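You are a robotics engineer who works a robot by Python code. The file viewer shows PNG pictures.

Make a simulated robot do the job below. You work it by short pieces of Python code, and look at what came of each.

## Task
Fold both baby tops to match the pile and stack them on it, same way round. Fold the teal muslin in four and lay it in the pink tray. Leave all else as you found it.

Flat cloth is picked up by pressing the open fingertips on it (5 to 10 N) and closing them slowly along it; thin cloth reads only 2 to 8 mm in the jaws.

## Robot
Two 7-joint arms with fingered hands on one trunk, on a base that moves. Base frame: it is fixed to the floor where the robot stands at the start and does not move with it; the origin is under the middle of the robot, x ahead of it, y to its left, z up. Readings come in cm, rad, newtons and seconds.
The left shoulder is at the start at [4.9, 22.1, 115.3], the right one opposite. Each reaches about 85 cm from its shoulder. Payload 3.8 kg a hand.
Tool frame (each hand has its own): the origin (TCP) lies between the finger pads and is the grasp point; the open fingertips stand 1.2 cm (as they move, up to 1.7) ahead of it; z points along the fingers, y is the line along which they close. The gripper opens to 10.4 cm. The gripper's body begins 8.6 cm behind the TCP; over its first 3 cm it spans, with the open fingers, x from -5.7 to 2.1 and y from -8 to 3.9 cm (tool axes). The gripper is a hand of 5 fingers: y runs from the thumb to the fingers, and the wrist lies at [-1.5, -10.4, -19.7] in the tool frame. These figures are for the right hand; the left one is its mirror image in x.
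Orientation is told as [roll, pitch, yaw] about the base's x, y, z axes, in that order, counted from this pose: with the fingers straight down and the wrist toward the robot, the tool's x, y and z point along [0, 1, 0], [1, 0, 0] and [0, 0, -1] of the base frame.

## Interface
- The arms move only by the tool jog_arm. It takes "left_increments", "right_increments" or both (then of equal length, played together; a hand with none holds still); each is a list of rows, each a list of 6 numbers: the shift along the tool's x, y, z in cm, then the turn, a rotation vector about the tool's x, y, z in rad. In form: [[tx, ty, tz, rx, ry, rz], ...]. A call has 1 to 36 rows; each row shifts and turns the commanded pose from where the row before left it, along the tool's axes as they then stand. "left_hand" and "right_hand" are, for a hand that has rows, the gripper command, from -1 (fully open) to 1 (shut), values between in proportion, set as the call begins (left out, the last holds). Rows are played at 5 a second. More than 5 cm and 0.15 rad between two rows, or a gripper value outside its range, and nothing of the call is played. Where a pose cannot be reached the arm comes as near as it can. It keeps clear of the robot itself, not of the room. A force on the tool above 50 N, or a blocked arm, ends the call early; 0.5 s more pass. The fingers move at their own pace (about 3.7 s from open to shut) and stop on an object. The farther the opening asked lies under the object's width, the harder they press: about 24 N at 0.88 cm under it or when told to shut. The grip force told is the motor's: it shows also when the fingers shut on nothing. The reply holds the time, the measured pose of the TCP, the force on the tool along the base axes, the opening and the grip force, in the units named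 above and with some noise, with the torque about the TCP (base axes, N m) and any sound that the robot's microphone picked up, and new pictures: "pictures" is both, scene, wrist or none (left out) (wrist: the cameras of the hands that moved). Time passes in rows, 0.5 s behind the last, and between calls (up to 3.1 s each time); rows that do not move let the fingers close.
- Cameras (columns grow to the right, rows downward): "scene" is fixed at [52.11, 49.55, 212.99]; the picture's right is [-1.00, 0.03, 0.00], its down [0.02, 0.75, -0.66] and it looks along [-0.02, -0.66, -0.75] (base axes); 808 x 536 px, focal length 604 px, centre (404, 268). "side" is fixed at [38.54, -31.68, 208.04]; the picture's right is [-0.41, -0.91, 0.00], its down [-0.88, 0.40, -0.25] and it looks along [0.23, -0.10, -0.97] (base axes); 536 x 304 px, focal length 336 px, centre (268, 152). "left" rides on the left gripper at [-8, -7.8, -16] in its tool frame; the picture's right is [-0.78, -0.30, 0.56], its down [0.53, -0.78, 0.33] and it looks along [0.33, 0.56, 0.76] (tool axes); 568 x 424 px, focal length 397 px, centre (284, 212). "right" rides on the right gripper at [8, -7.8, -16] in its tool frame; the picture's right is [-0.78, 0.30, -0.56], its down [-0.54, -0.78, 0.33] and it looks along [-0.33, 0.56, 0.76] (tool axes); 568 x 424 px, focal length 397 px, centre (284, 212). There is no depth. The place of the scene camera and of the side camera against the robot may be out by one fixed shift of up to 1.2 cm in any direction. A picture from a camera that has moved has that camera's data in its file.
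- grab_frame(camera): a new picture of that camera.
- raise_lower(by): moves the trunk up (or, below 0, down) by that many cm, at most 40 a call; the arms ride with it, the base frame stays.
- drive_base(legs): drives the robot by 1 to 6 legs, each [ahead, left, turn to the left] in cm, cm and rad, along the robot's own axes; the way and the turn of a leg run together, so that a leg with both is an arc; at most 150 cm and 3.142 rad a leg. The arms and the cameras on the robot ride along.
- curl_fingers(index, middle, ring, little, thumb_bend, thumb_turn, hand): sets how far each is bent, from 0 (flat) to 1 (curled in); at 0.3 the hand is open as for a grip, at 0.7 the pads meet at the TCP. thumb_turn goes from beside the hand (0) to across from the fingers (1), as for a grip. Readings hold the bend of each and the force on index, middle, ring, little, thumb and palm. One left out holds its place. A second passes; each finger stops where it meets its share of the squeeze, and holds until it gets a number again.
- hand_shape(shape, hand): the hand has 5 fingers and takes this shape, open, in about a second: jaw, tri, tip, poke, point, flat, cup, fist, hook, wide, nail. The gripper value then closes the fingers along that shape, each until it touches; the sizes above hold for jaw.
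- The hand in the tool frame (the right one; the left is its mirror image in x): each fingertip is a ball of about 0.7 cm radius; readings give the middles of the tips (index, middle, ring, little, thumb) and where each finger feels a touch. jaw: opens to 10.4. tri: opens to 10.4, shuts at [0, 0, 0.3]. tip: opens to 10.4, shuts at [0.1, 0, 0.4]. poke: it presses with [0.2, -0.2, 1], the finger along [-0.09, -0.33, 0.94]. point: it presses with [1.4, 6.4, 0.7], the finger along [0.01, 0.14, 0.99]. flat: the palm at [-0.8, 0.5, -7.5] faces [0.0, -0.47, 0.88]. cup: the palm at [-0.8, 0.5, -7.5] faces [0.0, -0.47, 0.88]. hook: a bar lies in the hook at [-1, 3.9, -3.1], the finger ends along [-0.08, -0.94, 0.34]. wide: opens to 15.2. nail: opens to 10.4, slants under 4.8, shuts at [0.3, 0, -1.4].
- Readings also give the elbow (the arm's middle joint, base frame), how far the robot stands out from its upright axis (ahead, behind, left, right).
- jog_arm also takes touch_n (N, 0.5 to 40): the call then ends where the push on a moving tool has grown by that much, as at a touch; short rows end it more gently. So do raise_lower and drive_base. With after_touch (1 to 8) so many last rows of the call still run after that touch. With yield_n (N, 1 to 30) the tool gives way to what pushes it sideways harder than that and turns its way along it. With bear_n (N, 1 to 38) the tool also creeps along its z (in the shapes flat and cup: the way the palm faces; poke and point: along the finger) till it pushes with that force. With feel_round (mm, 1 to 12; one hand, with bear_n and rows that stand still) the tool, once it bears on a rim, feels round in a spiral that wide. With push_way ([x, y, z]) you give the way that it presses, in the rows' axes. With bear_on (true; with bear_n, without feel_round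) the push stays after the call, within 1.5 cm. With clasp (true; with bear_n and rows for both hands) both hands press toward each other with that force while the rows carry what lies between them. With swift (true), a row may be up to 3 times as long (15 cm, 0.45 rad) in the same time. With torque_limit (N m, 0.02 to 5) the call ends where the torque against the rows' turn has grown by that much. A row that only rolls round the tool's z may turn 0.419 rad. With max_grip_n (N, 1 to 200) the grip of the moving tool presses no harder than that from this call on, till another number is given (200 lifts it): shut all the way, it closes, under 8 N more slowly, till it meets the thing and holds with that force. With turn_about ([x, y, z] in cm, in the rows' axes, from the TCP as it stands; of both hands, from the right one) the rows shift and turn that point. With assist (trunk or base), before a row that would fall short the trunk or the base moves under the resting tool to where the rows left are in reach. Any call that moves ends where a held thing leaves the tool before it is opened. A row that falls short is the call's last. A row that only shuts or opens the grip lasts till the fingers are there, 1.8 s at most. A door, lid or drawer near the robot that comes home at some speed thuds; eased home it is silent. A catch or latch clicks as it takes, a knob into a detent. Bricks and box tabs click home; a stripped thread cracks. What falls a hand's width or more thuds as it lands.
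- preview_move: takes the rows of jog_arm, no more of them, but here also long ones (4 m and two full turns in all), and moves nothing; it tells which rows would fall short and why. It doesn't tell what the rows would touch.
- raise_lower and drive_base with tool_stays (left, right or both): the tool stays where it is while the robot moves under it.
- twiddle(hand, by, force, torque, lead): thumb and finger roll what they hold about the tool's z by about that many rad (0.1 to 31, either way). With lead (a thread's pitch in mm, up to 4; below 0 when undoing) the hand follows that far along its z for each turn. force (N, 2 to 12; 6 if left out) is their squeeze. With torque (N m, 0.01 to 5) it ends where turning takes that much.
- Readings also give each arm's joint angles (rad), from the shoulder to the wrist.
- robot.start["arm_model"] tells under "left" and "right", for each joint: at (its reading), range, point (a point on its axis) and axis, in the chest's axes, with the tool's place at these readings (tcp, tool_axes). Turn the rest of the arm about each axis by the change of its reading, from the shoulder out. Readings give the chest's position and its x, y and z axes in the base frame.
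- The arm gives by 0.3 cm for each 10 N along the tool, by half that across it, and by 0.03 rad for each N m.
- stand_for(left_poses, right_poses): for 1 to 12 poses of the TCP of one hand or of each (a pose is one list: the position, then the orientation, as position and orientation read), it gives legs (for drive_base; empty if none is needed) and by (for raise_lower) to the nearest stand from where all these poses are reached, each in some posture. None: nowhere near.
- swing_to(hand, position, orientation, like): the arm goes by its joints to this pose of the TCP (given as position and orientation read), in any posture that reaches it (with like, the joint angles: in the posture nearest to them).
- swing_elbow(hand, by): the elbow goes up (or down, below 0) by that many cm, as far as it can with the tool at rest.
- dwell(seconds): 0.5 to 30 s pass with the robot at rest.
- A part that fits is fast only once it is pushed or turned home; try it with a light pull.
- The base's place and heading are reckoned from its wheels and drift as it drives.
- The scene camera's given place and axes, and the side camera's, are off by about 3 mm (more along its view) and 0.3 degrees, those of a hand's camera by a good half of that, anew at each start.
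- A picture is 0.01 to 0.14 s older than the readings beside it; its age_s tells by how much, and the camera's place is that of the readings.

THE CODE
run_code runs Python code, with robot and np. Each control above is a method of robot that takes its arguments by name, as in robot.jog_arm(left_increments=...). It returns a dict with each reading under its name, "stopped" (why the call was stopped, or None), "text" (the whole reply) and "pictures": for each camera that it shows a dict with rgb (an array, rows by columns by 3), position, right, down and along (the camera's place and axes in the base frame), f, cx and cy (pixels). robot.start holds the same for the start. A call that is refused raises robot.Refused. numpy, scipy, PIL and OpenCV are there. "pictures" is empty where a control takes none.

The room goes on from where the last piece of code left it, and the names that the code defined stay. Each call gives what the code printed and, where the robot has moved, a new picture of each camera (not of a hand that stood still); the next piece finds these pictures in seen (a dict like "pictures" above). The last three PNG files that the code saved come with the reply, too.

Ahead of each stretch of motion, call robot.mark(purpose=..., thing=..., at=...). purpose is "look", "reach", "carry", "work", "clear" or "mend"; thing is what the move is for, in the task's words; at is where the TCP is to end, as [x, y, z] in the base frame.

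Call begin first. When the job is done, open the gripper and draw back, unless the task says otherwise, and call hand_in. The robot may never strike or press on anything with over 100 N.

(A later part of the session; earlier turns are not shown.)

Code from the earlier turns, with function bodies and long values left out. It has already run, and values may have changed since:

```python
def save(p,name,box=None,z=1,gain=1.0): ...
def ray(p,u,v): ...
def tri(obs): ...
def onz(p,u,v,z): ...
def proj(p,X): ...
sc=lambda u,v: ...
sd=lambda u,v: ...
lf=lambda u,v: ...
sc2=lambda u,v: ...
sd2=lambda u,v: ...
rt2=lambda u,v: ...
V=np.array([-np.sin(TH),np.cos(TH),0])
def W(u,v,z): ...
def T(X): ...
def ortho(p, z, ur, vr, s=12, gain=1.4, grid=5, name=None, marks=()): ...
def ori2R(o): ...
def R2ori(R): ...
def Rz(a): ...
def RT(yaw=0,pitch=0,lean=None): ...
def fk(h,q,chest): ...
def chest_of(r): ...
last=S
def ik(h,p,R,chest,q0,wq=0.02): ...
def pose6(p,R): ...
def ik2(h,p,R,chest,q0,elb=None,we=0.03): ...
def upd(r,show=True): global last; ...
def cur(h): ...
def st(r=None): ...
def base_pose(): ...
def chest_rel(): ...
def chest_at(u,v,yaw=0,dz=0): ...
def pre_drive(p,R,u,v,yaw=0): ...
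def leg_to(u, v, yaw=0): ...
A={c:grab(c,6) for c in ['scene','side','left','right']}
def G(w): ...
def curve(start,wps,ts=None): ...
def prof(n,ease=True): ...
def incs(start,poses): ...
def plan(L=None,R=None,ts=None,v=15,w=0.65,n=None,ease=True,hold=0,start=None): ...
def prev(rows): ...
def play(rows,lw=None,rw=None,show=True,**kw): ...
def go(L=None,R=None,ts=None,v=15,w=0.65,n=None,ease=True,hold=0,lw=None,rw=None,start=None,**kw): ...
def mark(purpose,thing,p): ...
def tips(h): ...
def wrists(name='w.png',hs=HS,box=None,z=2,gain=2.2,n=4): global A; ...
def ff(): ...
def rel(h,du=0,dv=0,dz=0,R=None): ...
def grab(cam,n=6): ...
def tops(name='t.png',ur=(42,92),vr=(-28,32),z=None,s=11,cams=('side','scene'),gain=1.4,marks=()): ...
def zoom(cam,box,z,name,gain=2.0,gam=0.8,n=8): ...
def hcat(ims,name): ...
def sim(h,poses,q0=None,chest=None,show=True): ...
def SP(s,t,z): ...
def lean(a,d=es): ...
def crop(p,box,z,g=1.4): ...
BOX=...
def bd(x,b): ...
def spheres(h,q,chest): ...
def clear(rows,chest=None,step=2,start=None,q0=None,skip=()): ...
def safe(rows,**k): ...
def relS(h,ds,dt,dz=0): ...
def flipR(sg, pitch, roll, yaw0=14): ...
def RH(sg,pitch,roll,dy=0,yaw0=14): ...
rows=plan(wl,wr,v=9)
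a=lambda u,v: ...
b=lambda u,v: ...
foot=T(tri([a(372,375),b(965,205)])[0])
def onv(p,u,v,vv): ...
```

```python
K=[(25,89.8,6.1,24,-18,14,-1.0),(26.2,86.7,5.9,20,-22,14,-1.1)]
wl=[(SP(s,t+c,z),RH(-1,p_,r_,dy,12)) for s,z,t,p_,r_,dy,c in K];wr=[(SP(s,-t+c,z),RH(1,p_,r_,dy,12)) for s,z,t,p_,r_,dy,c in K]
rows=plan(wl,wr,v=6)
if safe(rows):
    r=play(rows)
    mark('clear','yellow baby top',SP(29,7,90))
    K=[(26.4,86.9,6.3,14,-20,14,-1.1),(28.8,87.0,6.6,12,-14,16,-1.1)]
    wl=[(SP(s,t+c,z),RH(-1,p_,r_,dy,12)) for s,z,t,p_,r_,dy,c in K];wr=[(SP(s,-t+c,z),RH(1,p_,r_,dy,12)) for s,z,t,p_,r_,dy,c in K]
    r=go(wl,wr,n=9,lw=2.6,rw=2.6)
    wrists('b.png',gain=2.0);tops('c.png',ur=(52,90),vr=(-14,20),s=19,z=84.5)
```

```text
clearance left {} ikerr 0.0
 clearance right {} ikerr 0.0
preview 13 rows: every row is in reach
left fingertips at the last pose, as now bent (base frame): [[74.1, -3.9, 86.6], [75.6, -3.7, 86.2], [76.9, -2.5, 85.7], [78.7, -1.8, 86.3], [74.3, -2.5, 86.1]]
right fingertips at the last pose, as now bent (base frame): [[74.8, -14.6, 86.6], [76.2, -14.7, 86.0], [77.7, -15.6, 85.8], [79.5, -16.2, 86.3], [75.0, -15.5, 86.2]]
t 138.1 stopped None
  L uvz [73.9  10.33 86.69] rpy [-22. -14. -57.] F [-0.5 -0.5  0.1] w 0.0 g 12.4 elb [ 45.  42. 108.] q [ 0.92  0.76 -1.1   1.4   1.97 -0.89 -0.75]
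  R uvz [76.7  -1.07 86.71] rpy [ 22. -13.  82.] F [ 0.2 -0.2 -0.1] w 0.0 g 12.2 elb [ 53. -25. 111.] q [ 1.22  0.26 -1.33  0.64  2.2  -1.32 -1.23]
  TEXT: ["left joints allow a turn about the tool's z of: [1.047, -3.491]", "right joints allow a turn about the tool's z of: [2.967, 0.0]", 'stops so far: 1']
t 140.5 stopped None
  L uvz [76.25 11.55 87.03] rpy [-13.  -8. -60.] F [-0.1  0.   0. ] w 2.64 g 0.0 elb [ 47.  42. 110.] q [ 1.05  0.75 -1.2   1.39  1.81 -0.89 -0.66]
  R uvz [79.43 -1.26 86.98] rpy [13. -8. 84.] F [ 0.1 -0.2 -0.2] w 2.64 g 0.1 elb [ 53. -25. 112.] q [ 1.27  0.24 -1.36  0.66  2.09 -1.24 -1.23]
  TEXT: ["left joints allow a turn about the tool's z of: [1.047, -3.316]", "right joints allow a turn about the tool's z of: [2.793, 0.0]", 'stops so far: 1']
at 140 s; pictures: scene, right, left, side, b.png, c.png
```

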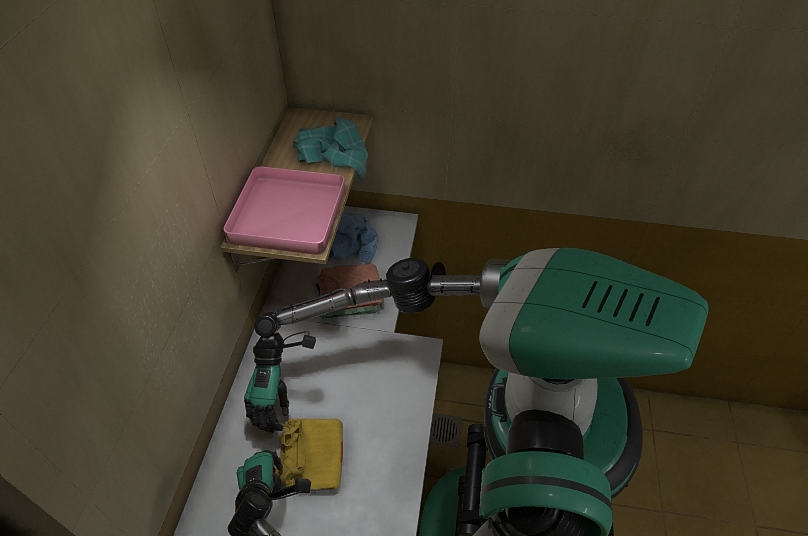

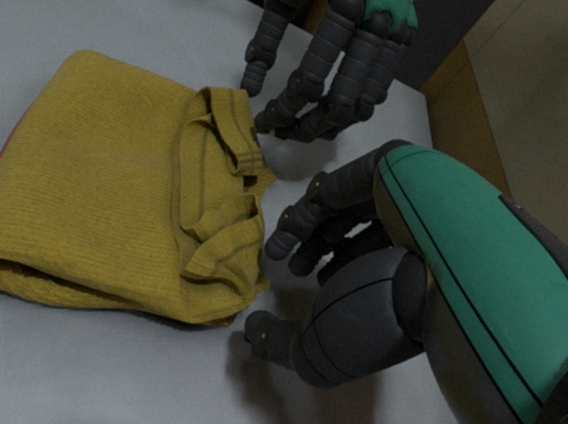

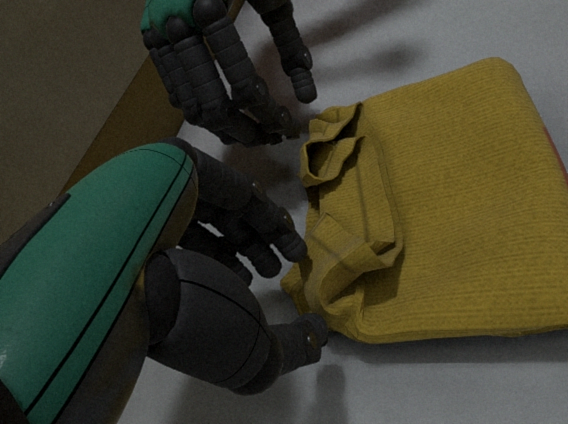

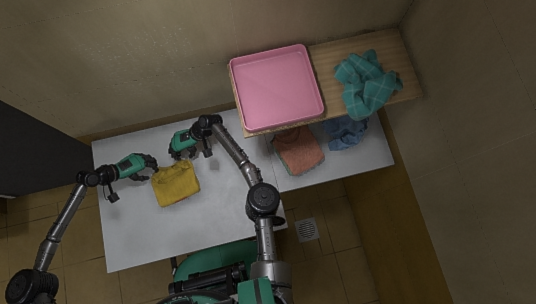

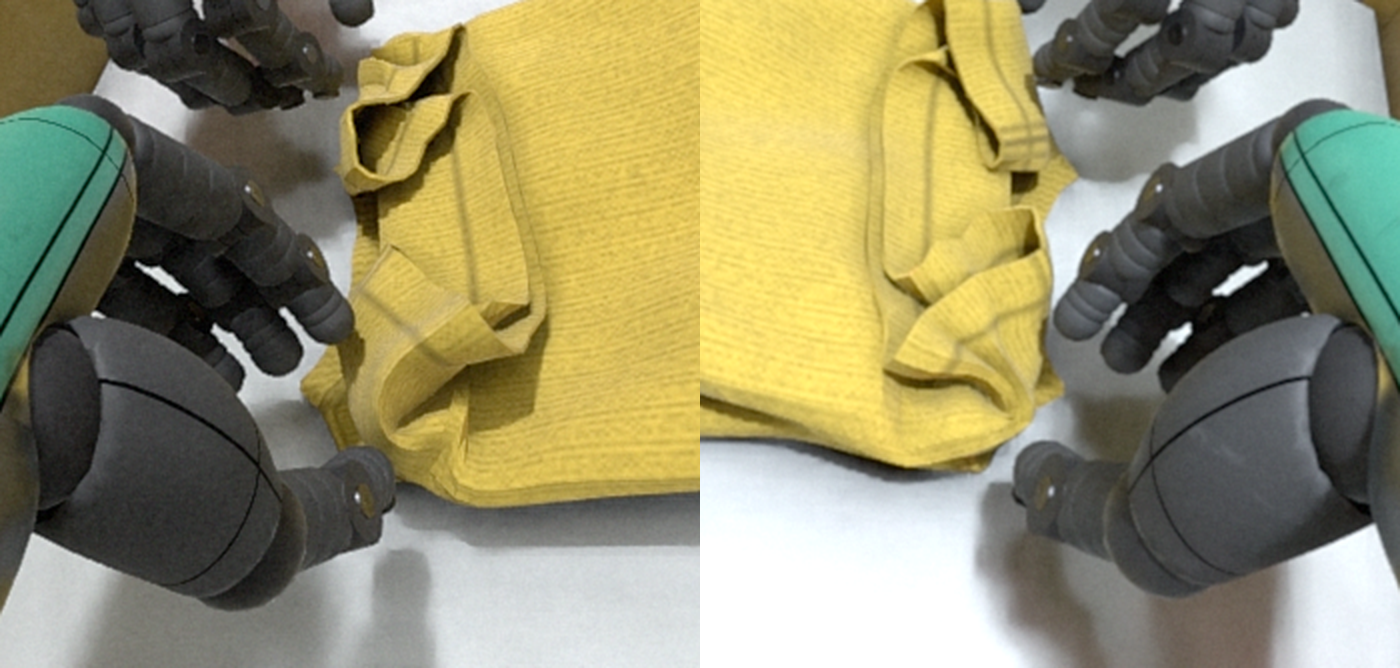

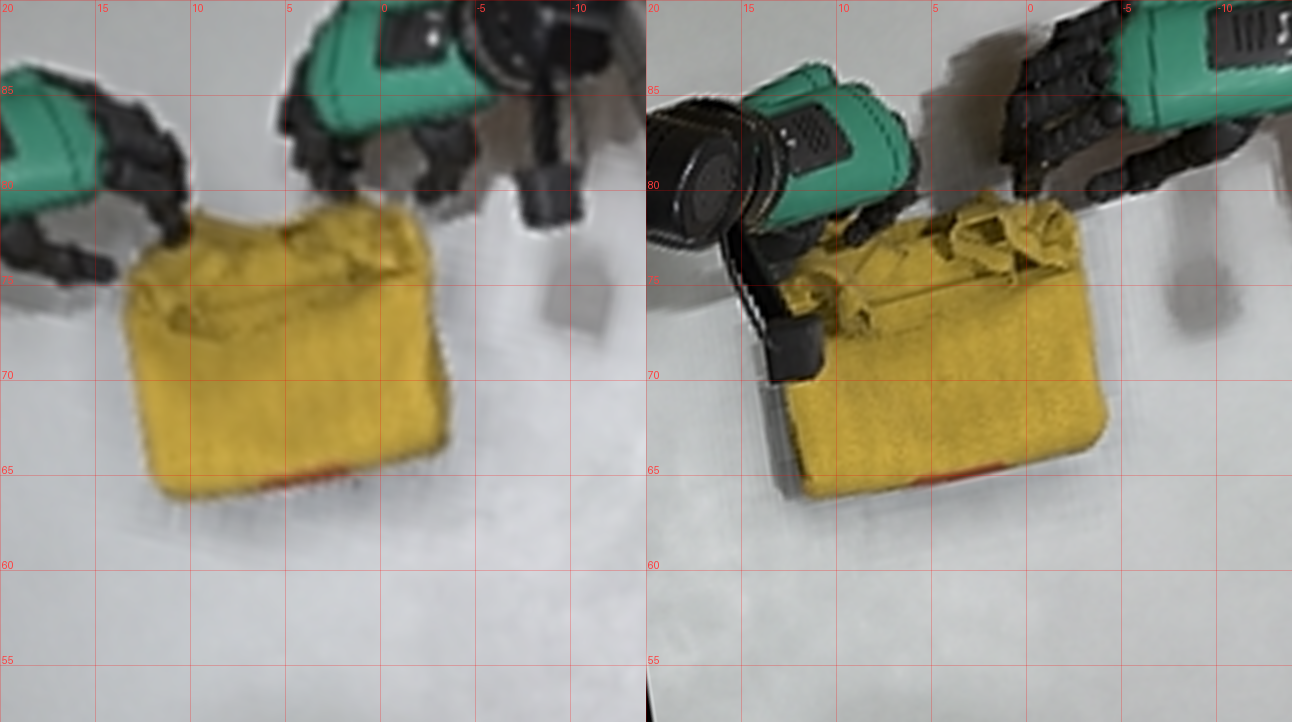

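```python
A['left']=grab('left',8);A['right']=grab('right',8)
hcat([crop(A['right'],(0,30,300,350),2.4,2.0),crop(A['scene'],(270,405,360,505),7.6,1.7)],'a.png')
Hc=np.array([65.1,4.1]);ang=np.radians(10.5);es=np.array([np.cos(ang),np.sin(ang)]);et=np.array([-es[1],es[0]])
wl=[(W(75,16,92),RT(-60,5)),(W(68,24,96),RT(-55,0)),(W(62,30,98),RT(-50,0))]
wr=[(W(76,-1,92),RT(100,6)),(W(70,2,92.5),RT(145,0)),(SP(2,-0.6,89),RT(190,0))]
sim('right',wr+[(SP(2,-0.6,85.5),RT(190,0))])
rows=plan(wl,wr);print(safe(rows))
```

```text
[76. -1. 92.] q [ 1.17  0.42 -1.11  1.17  1.77 -1.31 -1.2 ] err 0.0 elb [ 51. -30. 110.] wr [ 80. -13. 111.]
[70.  2. 92.] q [ 1.4   0.23 -1.45  1.04  1.97 -1.61 -1.74] err 0.0 elb [ 55. -24. 115.] wr [ 79.  -3. 112.]
[67.  4. 89.] q [ 1.45 -0.06 -1.7   0.81  1.93 -1.85 -2.42] err 0.0 elb [ 55. -16. 116.] wr [ 77.   7. 109.]
[67.  4. 86.] q [ 1.37 -0.11 -1.68  0.71  1.85 -1.83 -2.48] err 0.0 elb [ 54. -14. 114.] wr [ 77.   7. 105.]
 clearance left {} ikerr 0.0
 clearance right {'shelf': (np.float64(2.1), 'fore', 6)} ikerr 0.0
preview 22 rows: every row is in reach
left fingertips at the last pose, as now bent (base frame): [[66.8, 16.3, 97.6], [68.3, 17.1, 97.6], [69.8, 18.0, 98.0], [71.2, 18.5, 99.2], [65.3, 20.1, 97.6]]
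right fingertips at the last pose, as now bent (base frame): [[64.8, -8.9, 88.7], [64.8, -7.2, 88.7], [64.8, -5.5, 89.0], [64.6, -4.1, 90.4], [68.9, -8.4, 88.8]]
True
at 140 s; pictures: scene, side, a.png
```

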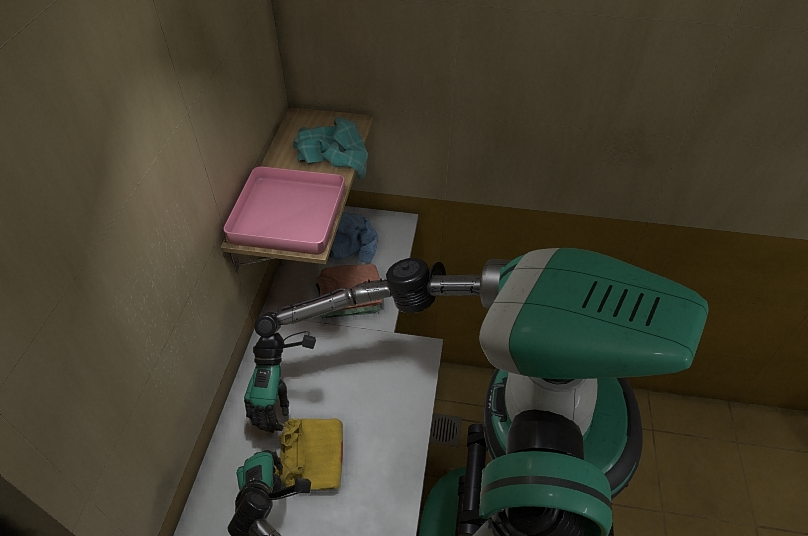

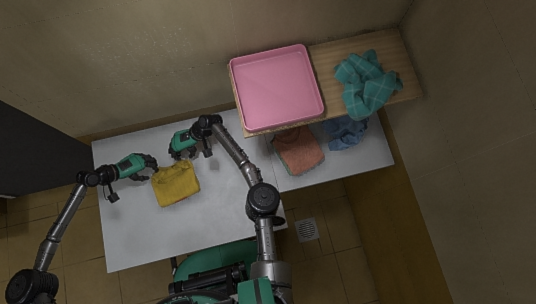

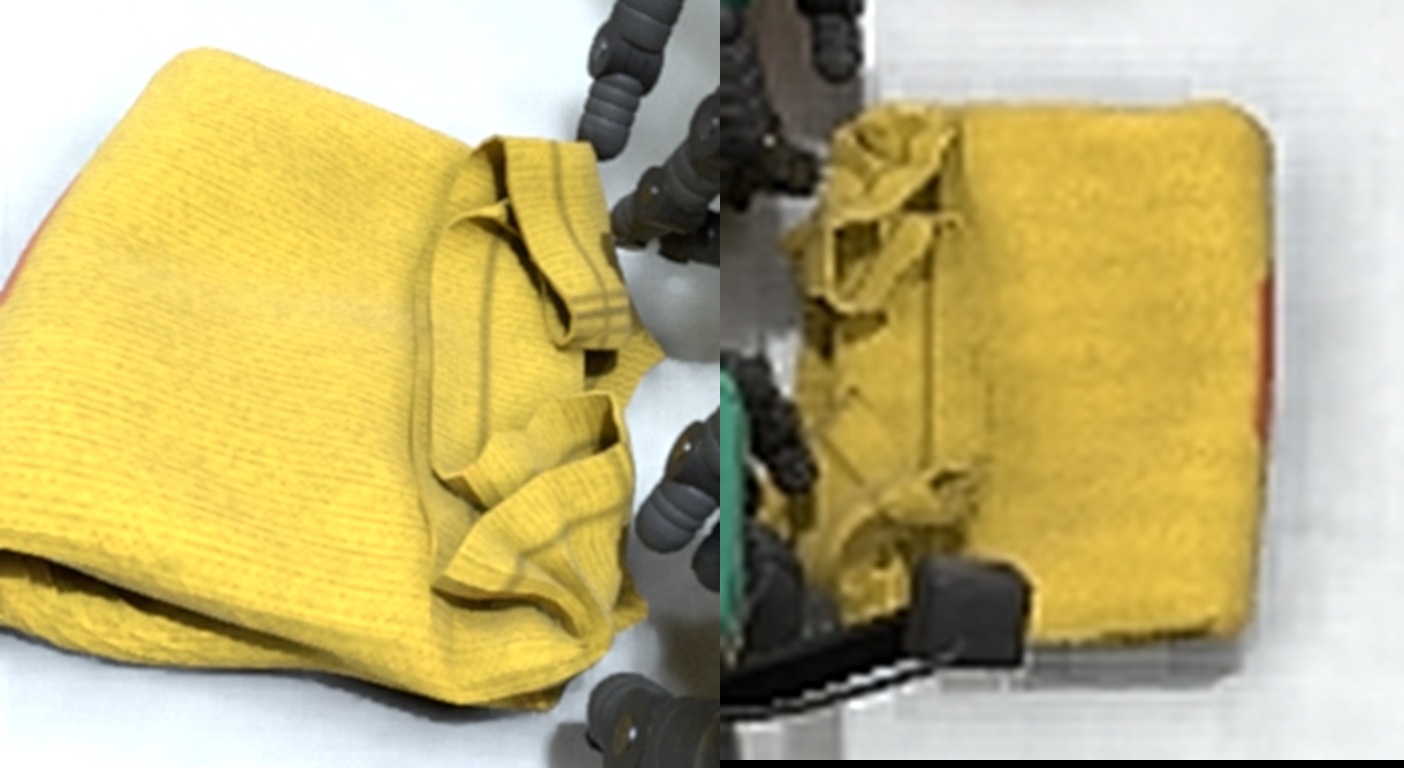

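```python
mark('reach','yellow baby top, crease of the bundle',SP(1.7,-0.6,85.5))
wr=[(W(77,-1,91.5),RT(98,6)),(W(70,2.5,92),RT(145,0)),(SP(1.7,-0.9,89),RT(190.5,0))]
rows=plan(wl,wr)
if safe(rows):
    r=play(rows,lw=3.0,rw=4.0)
    A['right']=grab('right')
    hcat([ortho(A['right'],85,(58,82),(-8,16),28,2.2,grid=2,marks=tips('right')),crop(A['right'],(100,100,450,424),2,2.2)],'b.png')
```

```text
clearance left {} ikerr 0.0
 clearance right {'shelf': (np.float64(2.5), 'fore', 6)} ikerr 0.0
preview 23 rows: every row is in reach
left fingertips at the last pose, as now bent (base frame): [[66.8, 16.3, 97.6], [68.2, 17.1, 97.6], [69.7, 18.0, 98.0], [71.1, 18.5, 99.2], [65.3, 20.1, 97.7]]
right fingertips at the last pose, as now bent (base frame): [[64.4, -9.3, 88.7], [64.4, -7.6, 88.7], [64.4, -5.9, 89.0], [64.2, -4.5, 90.4], [68.5, -8.6, 88.8]]
t 145.5 stopped None
  L uvz [61.94 30.02 97.95] rpy [ -0.  -0. -50.] F [ 0.2  0.  -0.2] w 2.98 g 0.2 elb [ 27.  53. 123.] q [ 1.06  1.68 -1.15  2.2   1.8  -0.81 -0.46]
  R uvz [66.93  3.56 89.  ] rpy [   0.    0. -169.] F [ 0.2 -0.3 -0.1] w 3.84 g 0.0 elb [ 54. -16. 115.] q [ 1.41 -0.04 -1.61  0.84  1.83 -1.89 -2.4 ]
  TEXT: ["left joints allow a turn about the tool's z of: [2.967, -2.793]", "right joints allow a turn about the tool's z of: [5.061, -0.698]", 'stops so far: 1']
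at 145 s; pictures: scene, right, left, side, b.png
```

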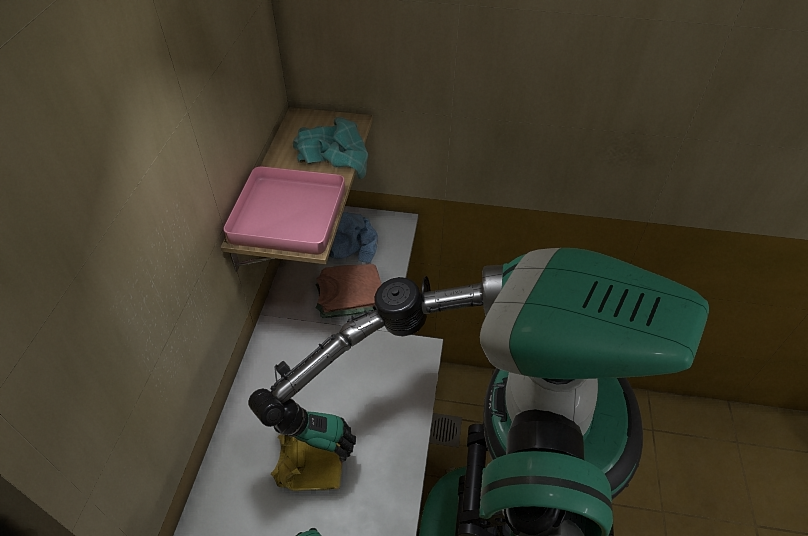

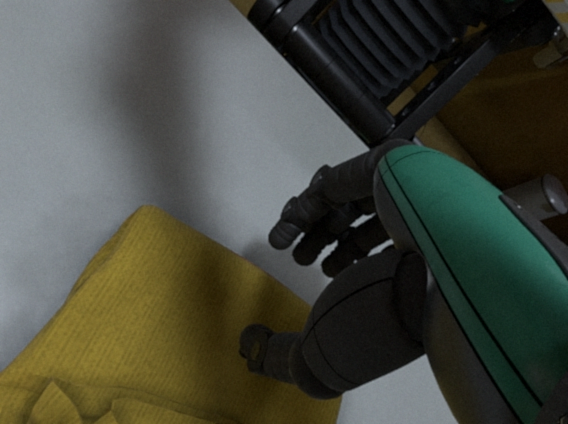

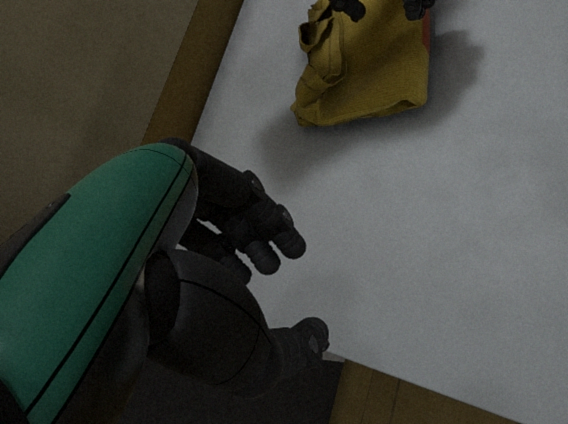

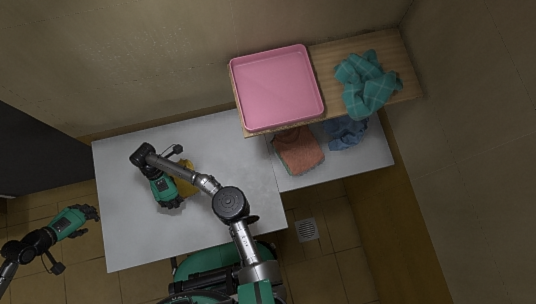

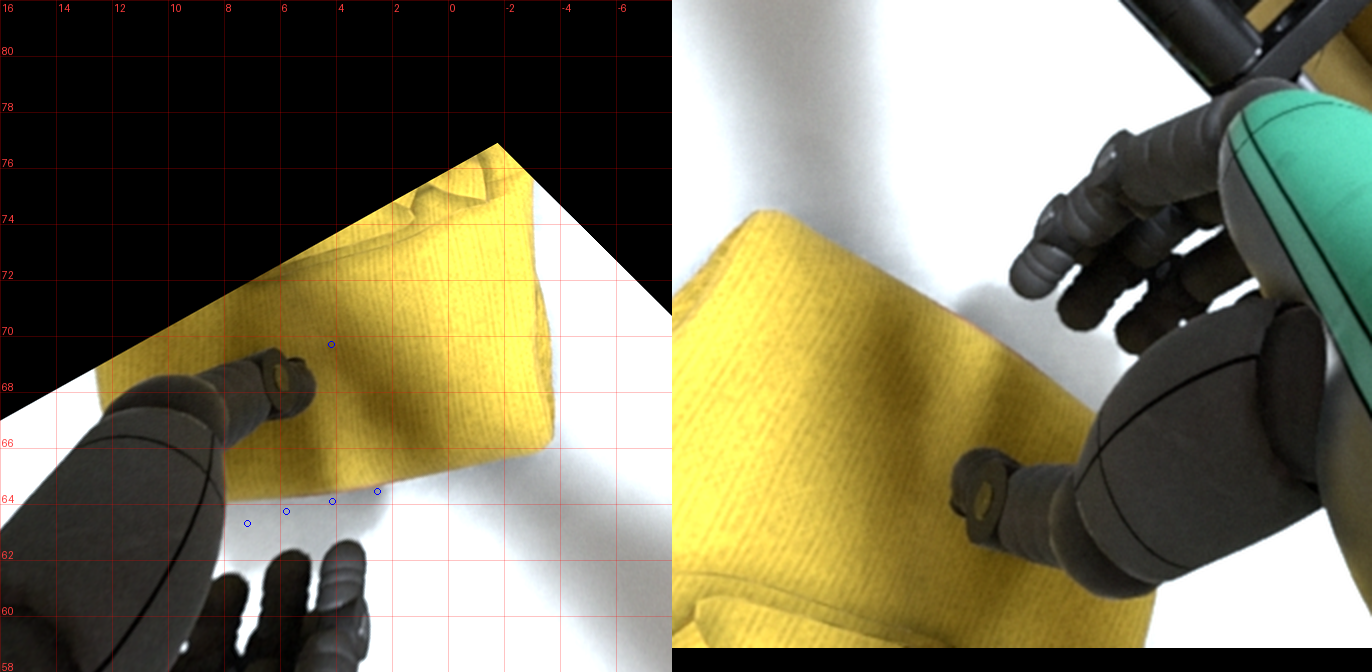

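```python
r=go(R=[(SP(1.3,-0.8,85.4),RT(190.5,2))],n=6,hold=2)
A['left']=grab('left',10);A['right']=grab('right')
hcat([crop(A['left'],(270,0,490,150),4,3),crop(A['right'],(100,100,450,424),1.85,2.2)],'b.png');print(tips('right'))
```

```text
t 147.2 stopped None
  L uvz [61.93 30.   97.94] rpy [ -0.  -0. -50.] F [ 0.3 -0.1  0. ] w 2.98 g 0.0 elb [ 27.  53. 123.] q [ 1.06  1.68 -1.15  2.2   1.8  -0.81 -0.46]
  R uvz [66.53  3.49 85.46] rpy [   0.   -2. -170.] F [ 0.2 -0.1  0. ] w 3.84 g 0.0 elb [ 54. -15. 113.] q [ 1.34 -0.1  -1.62  0.71  1.8  -1.88 -2.48]
  TEXT: ["right joints allow a turn about the tool's z of: [5.061, -0.698]", 'stops so far: 1']
[[64.03  2.45 85.2 ]
 [63.69  4.09 85.17]
 [63.35  5.73 85.58]
 [62.98  7.11 86.82]
 [69.29  4.06 85.04]]
at 147 s; pictures: scene, right, side, b.png
```

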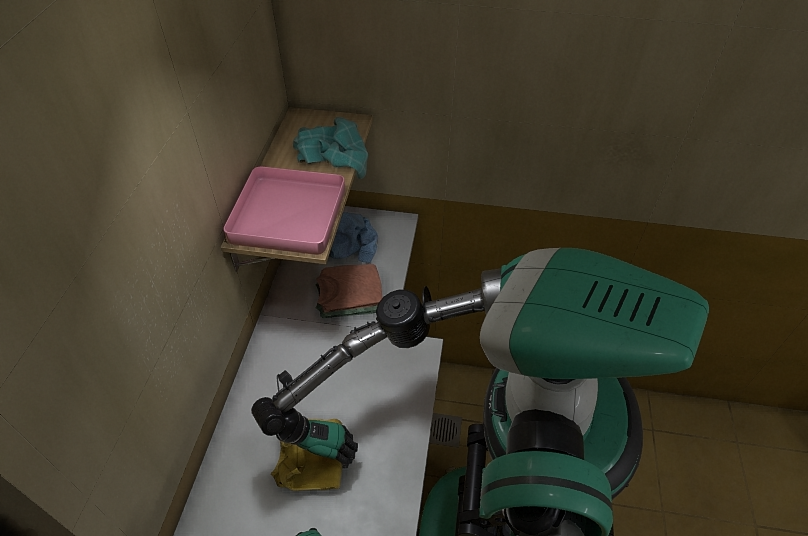

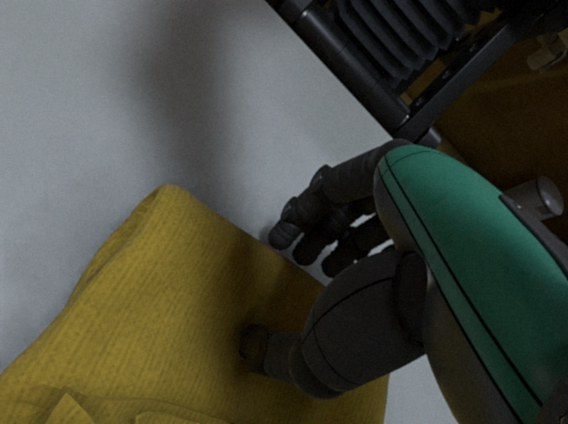

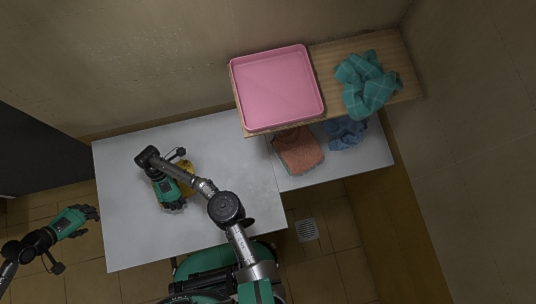

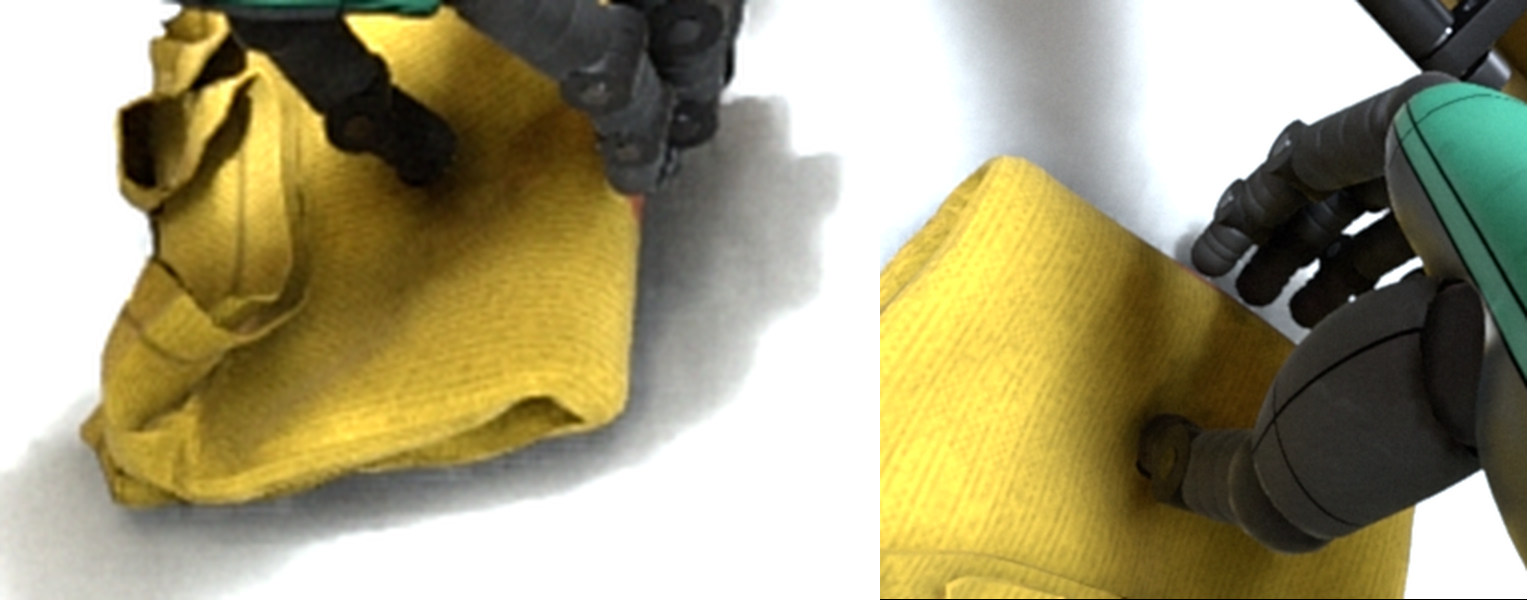

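```python
r=go(R=[(SP(1.3,-0.8,85.15),RT(190.5,5))],n=2)
mark('carry','yellow baby top, onto the pile',W(65,-44,89.5))
r=go(R=[(SP(3.0,-0.8,85.15),RT(190.5,3))],n=4,ease=False,hold=4,rw=0,max_grip_n=14)
print(last['right_fingertips'])
A['left']=grab('left',10);A['right']=grab('right')
hcat([crop(A['left'],(270,0,490,150),4,3),crop(A['right'],(100,100,450,424),1.85,2.2)],'a.png')
r=go(R=[(SP(3.2,-0.8,91),RT(190.5,2))],v=5)
A['left']=grab('left',10);A['right']=grab('right')
hcat([crop(A['left'],(270,0,490,150),4,3),crop(A['right'],(100,100,450,424),1.85,2.2)],'b.png')
```

```text
t 148.1 stopped None
  L uvz [61.93 30.03 97.93] rpy [ -0.  -0. -50.] F [ 0.1 -0.3 -0.1] w 2.98 g 0.1 elb [ 27.  53. 123.] q [ 1.06  1.68 -1.15  2.2   1.8  -0.81 -0.46]
  R uvz [66.49  3.58 85.11] rpy [  -0.   -5. -170.] F [0.  0.  0.1] w 3.84 g 0.0 elb [ 53. -12. 113.] q [ 1.32 -0.2  -1.63  0.52  1.8  -1.93 -2.57]
  TEXT: ["right joints allow a turn about the tool's z of: [5.236, -0.524]", 'stops so far: 1']
t 150.2 stopped None
  L uvz [61.93 30.01 97.94] rpy [ -0.  -0. -50.] F [0.  0.4 0. ] w 2.98 g 0.1 elb [ 27.  53. 123.] q [ 1.06  1.68 -1.15  2.2   1.8  -0.81 -0.46]
  R uvz [68.2   3.86 85.22] rpy [  0.  -3. 190.] F [-0.3 -0.1  0.5] w 0.0 g 7.7 elb [ 52.  -8. 114.] q [ 1.36 -0.35 -1.8   0.23  1.91 -1.93 -2.72]
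  TEXT: ["right joints allow a turn about the tool's z of: [5.236, 0.0]", 'stops so far: 1']
[[0.71, 0.49, 0.49], [-1.24, 0.35, 0.49], [-2.85, 0.38, -0.05], [-4.28, 0.32, -1.17], [-0.11, -1.3, 0.43]]
t 152.5 stopped None
  L uvz [61.95 30.03 97.93] rpy [ -0.  -0. -50.] F [0.4 0.  0. ] w 2.98 g 0.1 elb [ 27.  53. 123.] q [ 1.06  1.68 -1.15  2.2   1.8  -0.81 -0.46]
  R uvz [68.4   3.91 90.98] rpy [  0.  -2. 190.] F [ 0.1 -0.3 -0.7] w 0.0 g 14.0 elb [ 54. -13. 116.] q [ 1.45 -0.14 -1.62  0.64  1.87 -1.96 -2.48]
  TEXT: ["right joints allow a turn about the tool's z of: [5.061, -0.524]", 'stops so far: 1']
at 153 s; pictures: scene, right, side, a.png, b.png
```

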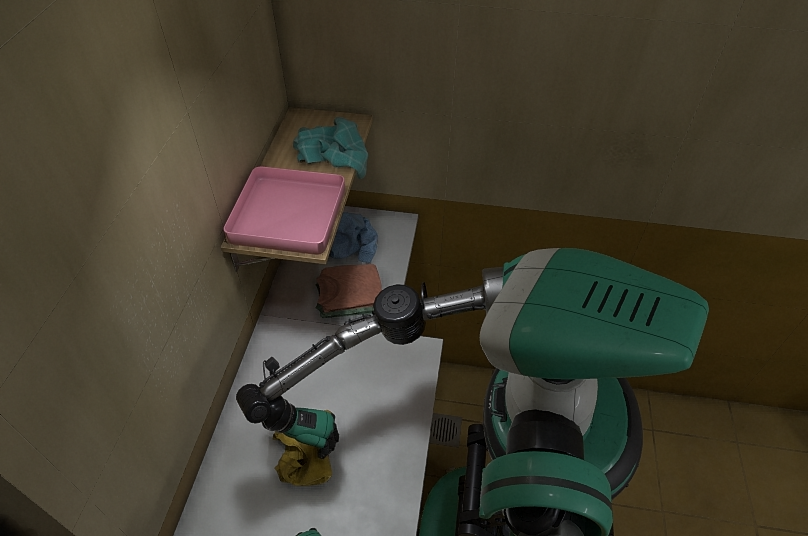

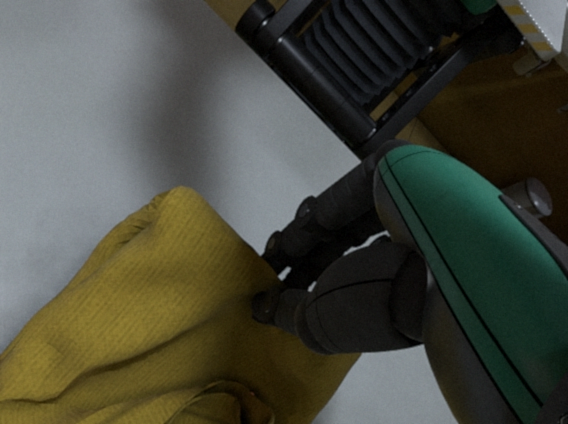

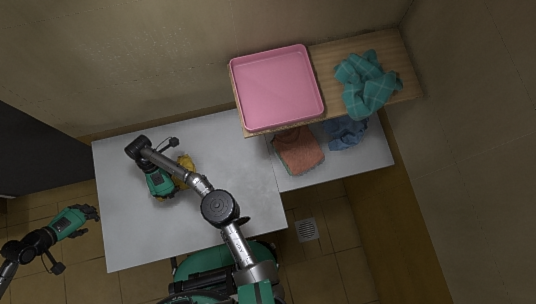

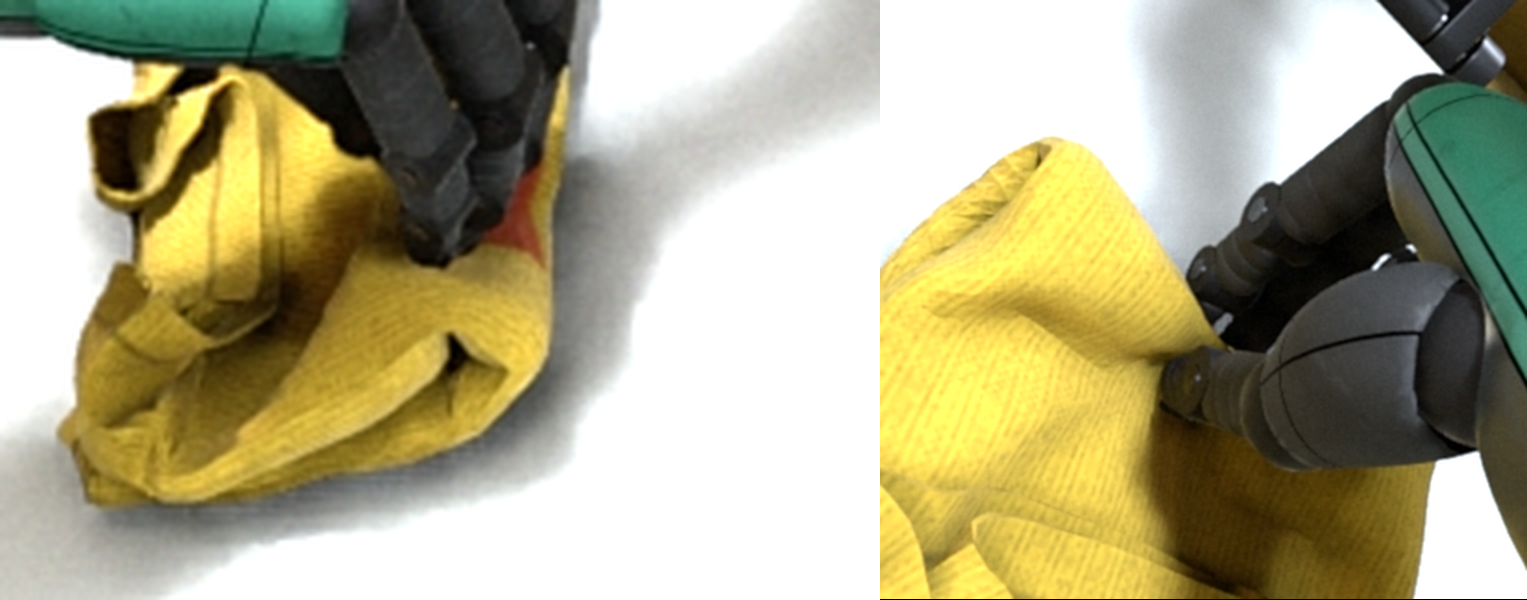

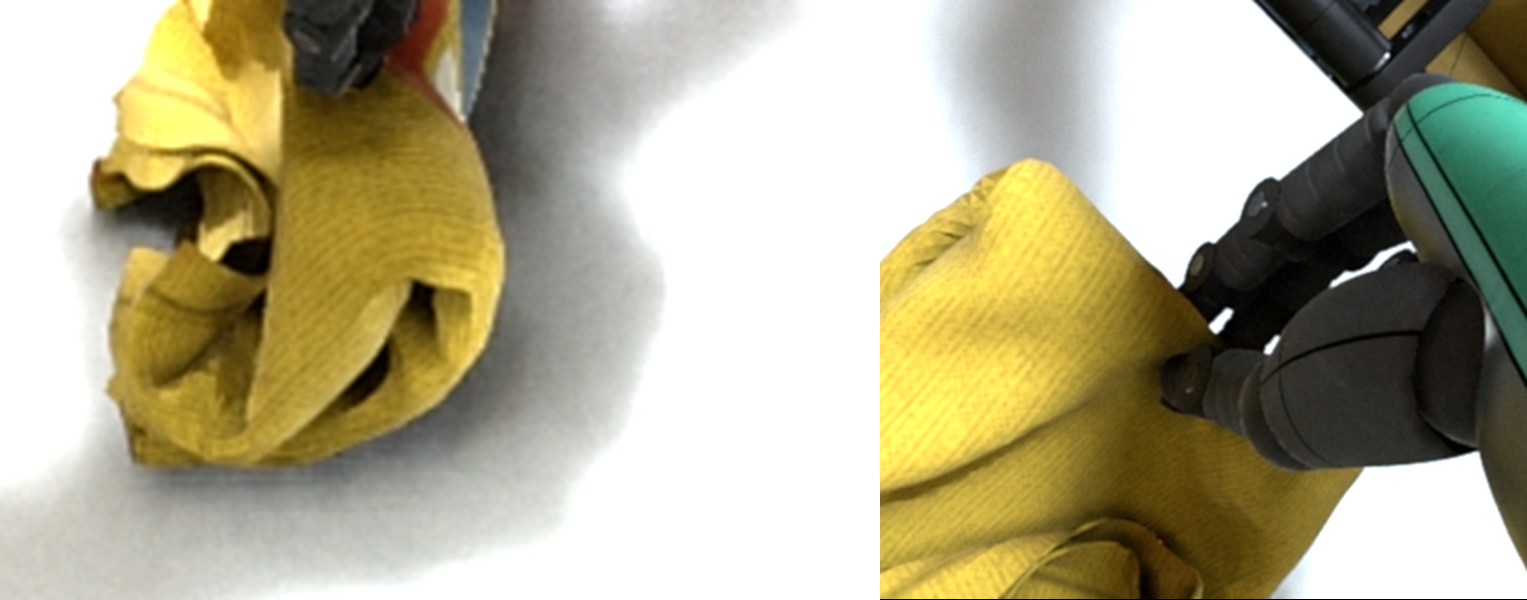

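```python
rows=plan(R=[(W(67.5,4,97),RT(188,0)),(W(64,3,105),RT(175,0))],v=7)
if safe(rows):
    r=play(rows)
    A['left']=grab('left',10);A['right']=grab('right');A['scene']=grab('scene')
    hcat([crop(A['left'],(240,0,490,150),3.6,3),crop(A['scene'],(250,380,400,520),4,1.8)],'b.png')
```

```text
clearance right {} ikerr 0.0
preview 17 rows: every row is in reach
right fingertips at the last pose, as now bent (base frame): [[62.6, -9.2, 104.5], [63.2, -7.5, 104.4], [64.1, -6.0, 105.0], [64.3, -4.6, 106.2], [64.3, -8.9, 104.6]]
t 156.6 stopped None
  L uvz [61.94 30.01 97.95] rpy [ -0.  -0. -50.] F [ 0.1  0.2 -0.2] w 2.98 g 0.1 elb [ 27.  53. 123.] q [ 1.06  1.68 -1.15  2.2   1.8  -0.81 -0.46]
  R uvz [ 63.95   2.96 105.01] rpy [ -0.   0. 175.] F [ 0.1 -0.4 -0.8] w 0.0 g 13.5 elb [ 55. -23. 123.] q [ 1.67  0.2  -1.51  1.25  2.18 -1.89 -1.9 ]
  TEXT: ["right joints allow a turn about the tool's z of: [4.712, -1.222]", 'stops so far: 1']
at 159 s; pictures: scene, right, side, b.png
```

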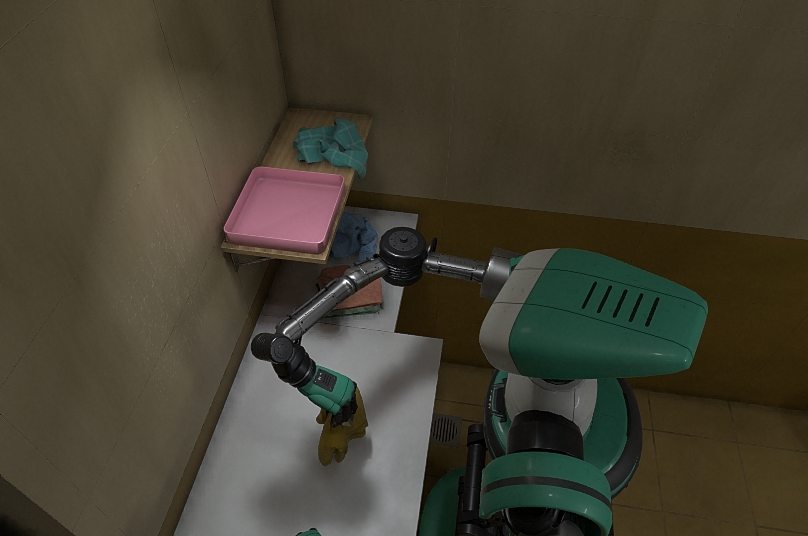

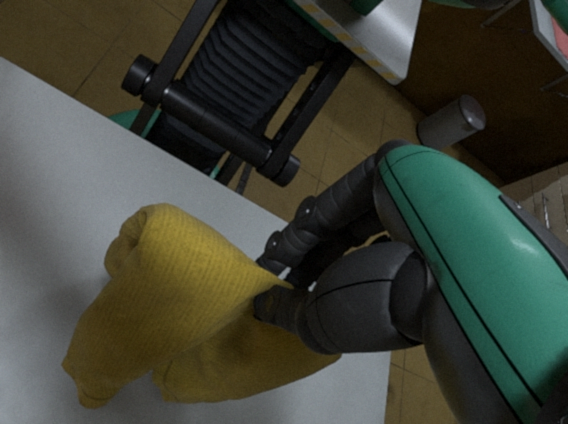

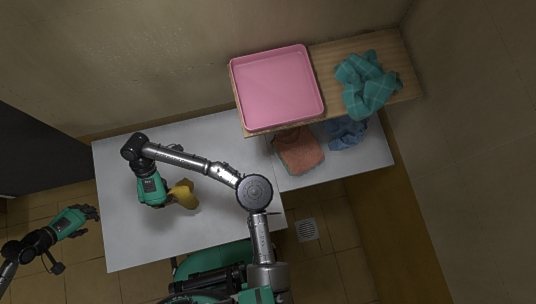

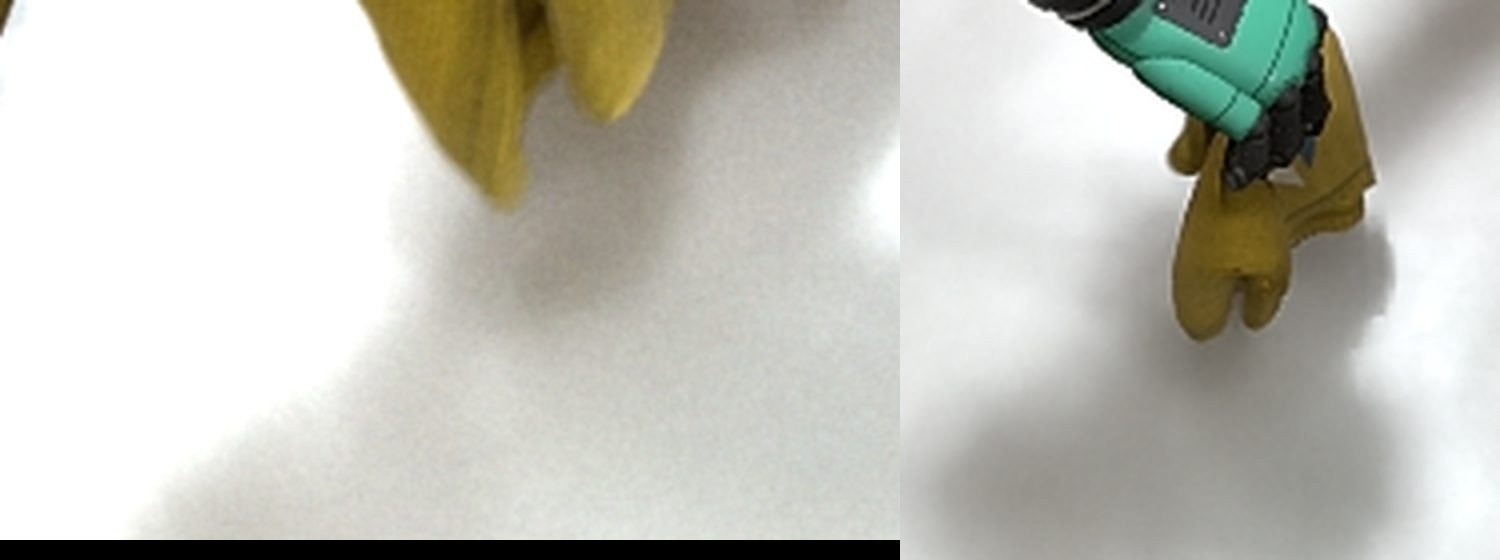

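```python
rows=plan(R=[(W(61,-2,105),RT(135,0)),(W(58,-9,105),RT(95,0))],v=9,w=0.6)
if safe(rows):
    r=play(rows)
    A['left']=grab('left',10);A['right']=grab('right');A['scene']=grab('scene',10);A['side']=grab('side',10)
    c=proj(A['scene'],W(58,-9,97)).astype(int);d=proj(A['side'],W(58,-9,97)).astype(int)
    hcat([crop(A['scene'],(c[0]-55,c[1]-55,c[0]+55,c[1]+55),7,2.0),crop(A['side'],(d[0]-40,d[1]-40,d[0]+40,d[1]+40),9,1.8)],'b.png')
```

```text
clearance right {} ikerr 0.0
preview 15 rows: every row is in reach
right fingertips at the last pose, as now bent (base frame): [[54.7, -18.7, 104.5], [56.5, -19.0, 104.4], [58.1, -19.6, 105.0], [59.5, -19.6, 106.2], [55.4, -20.3, 104.6]]
t 162.3 stopped None
  L uvz [61.92 30.   97.92] rpy [ -0.  -0. -50.] F [0.1 0.4 0.1] w 2.98 g 0.1 elb [ 27.  53. 123.] q [ 1.06  1.68 -1.15  2.2   1.8  -0.81 -0.46]
  R uvz [ 57.95  -9.03 104.97] rpy [ 0. -0. 95.] F [ 0.1 -0.1 -0.5] w 0.0 g 13.7 elb [ 41. -46. 122.] q [ 1.69  1.15 -1.52  2.17  2.04 -1.12 -0.72]
  TEXT: ["right joints allow a turn about the tool's z of: [0.873, -2.793]", 'stops so far: 1']
at 163 s; pictures: scene, right, side, b.png
```

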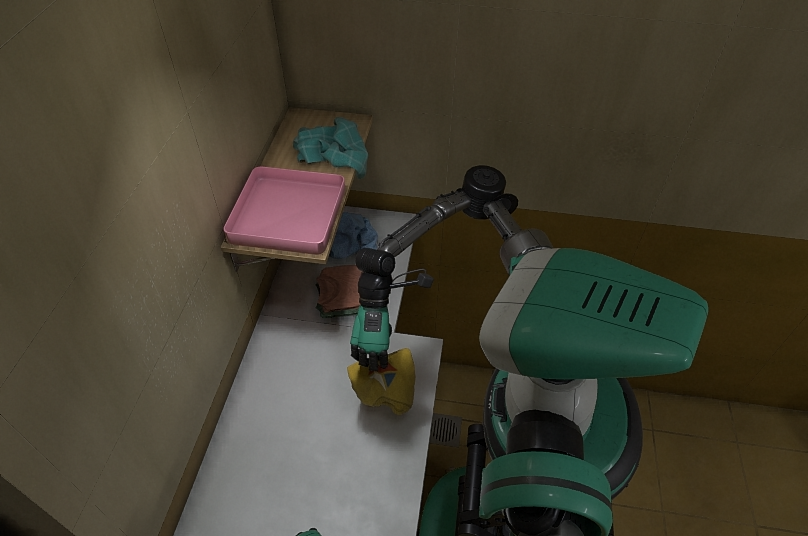

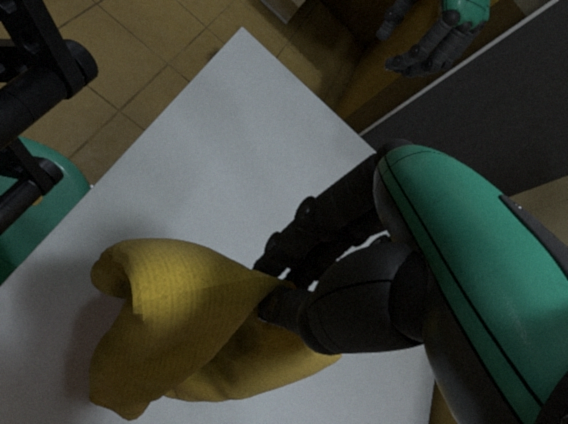

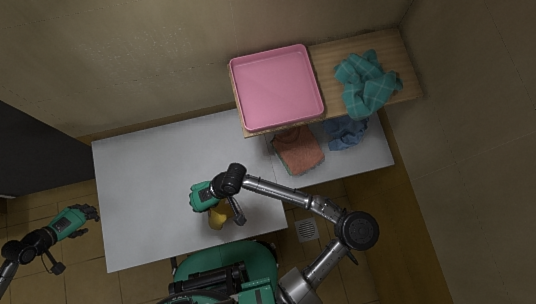

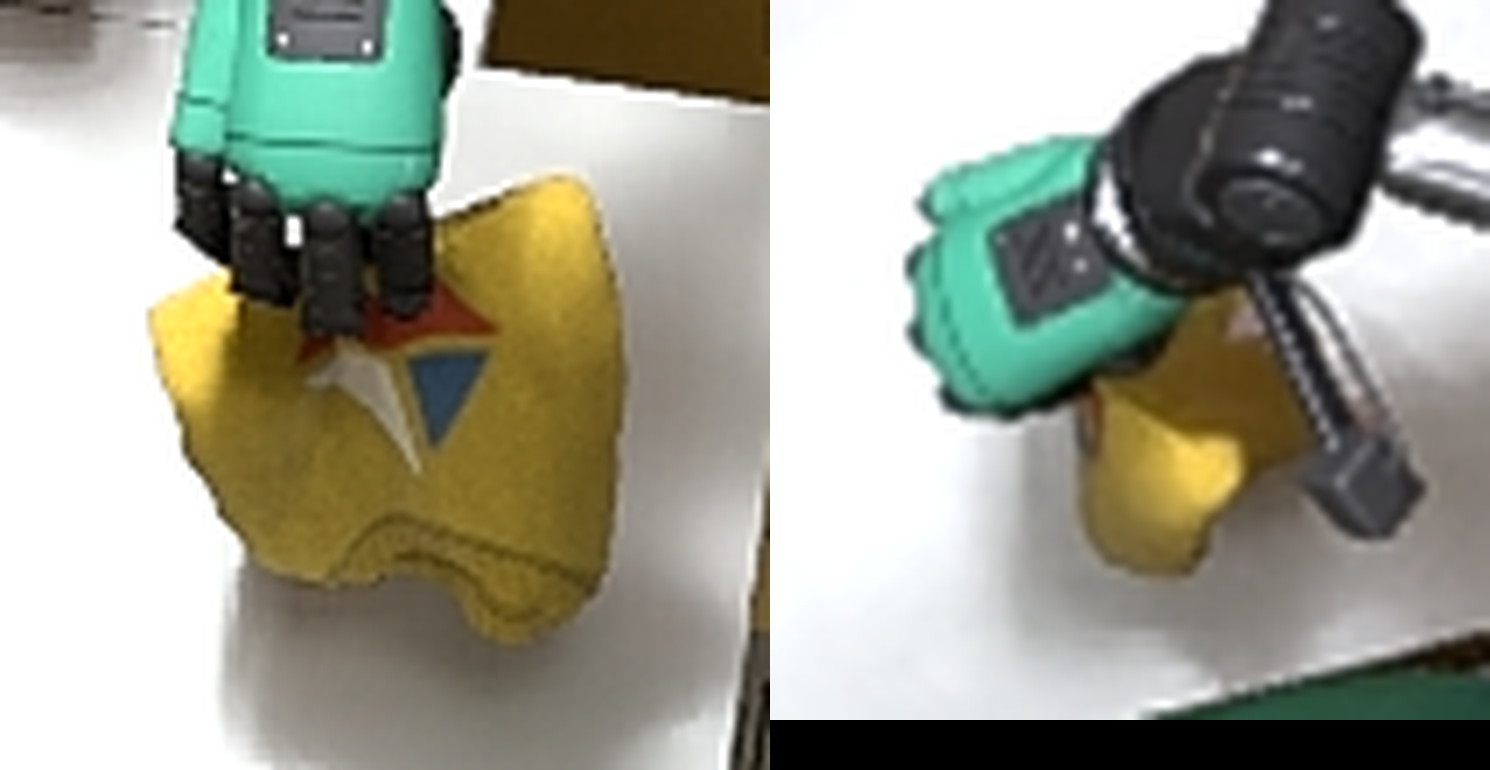

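```python
zoom('right',(60,200,380,424),4,'a.png',3.0,0.7,n=16)
```

```text
at 163 s; pictures: a.png
```

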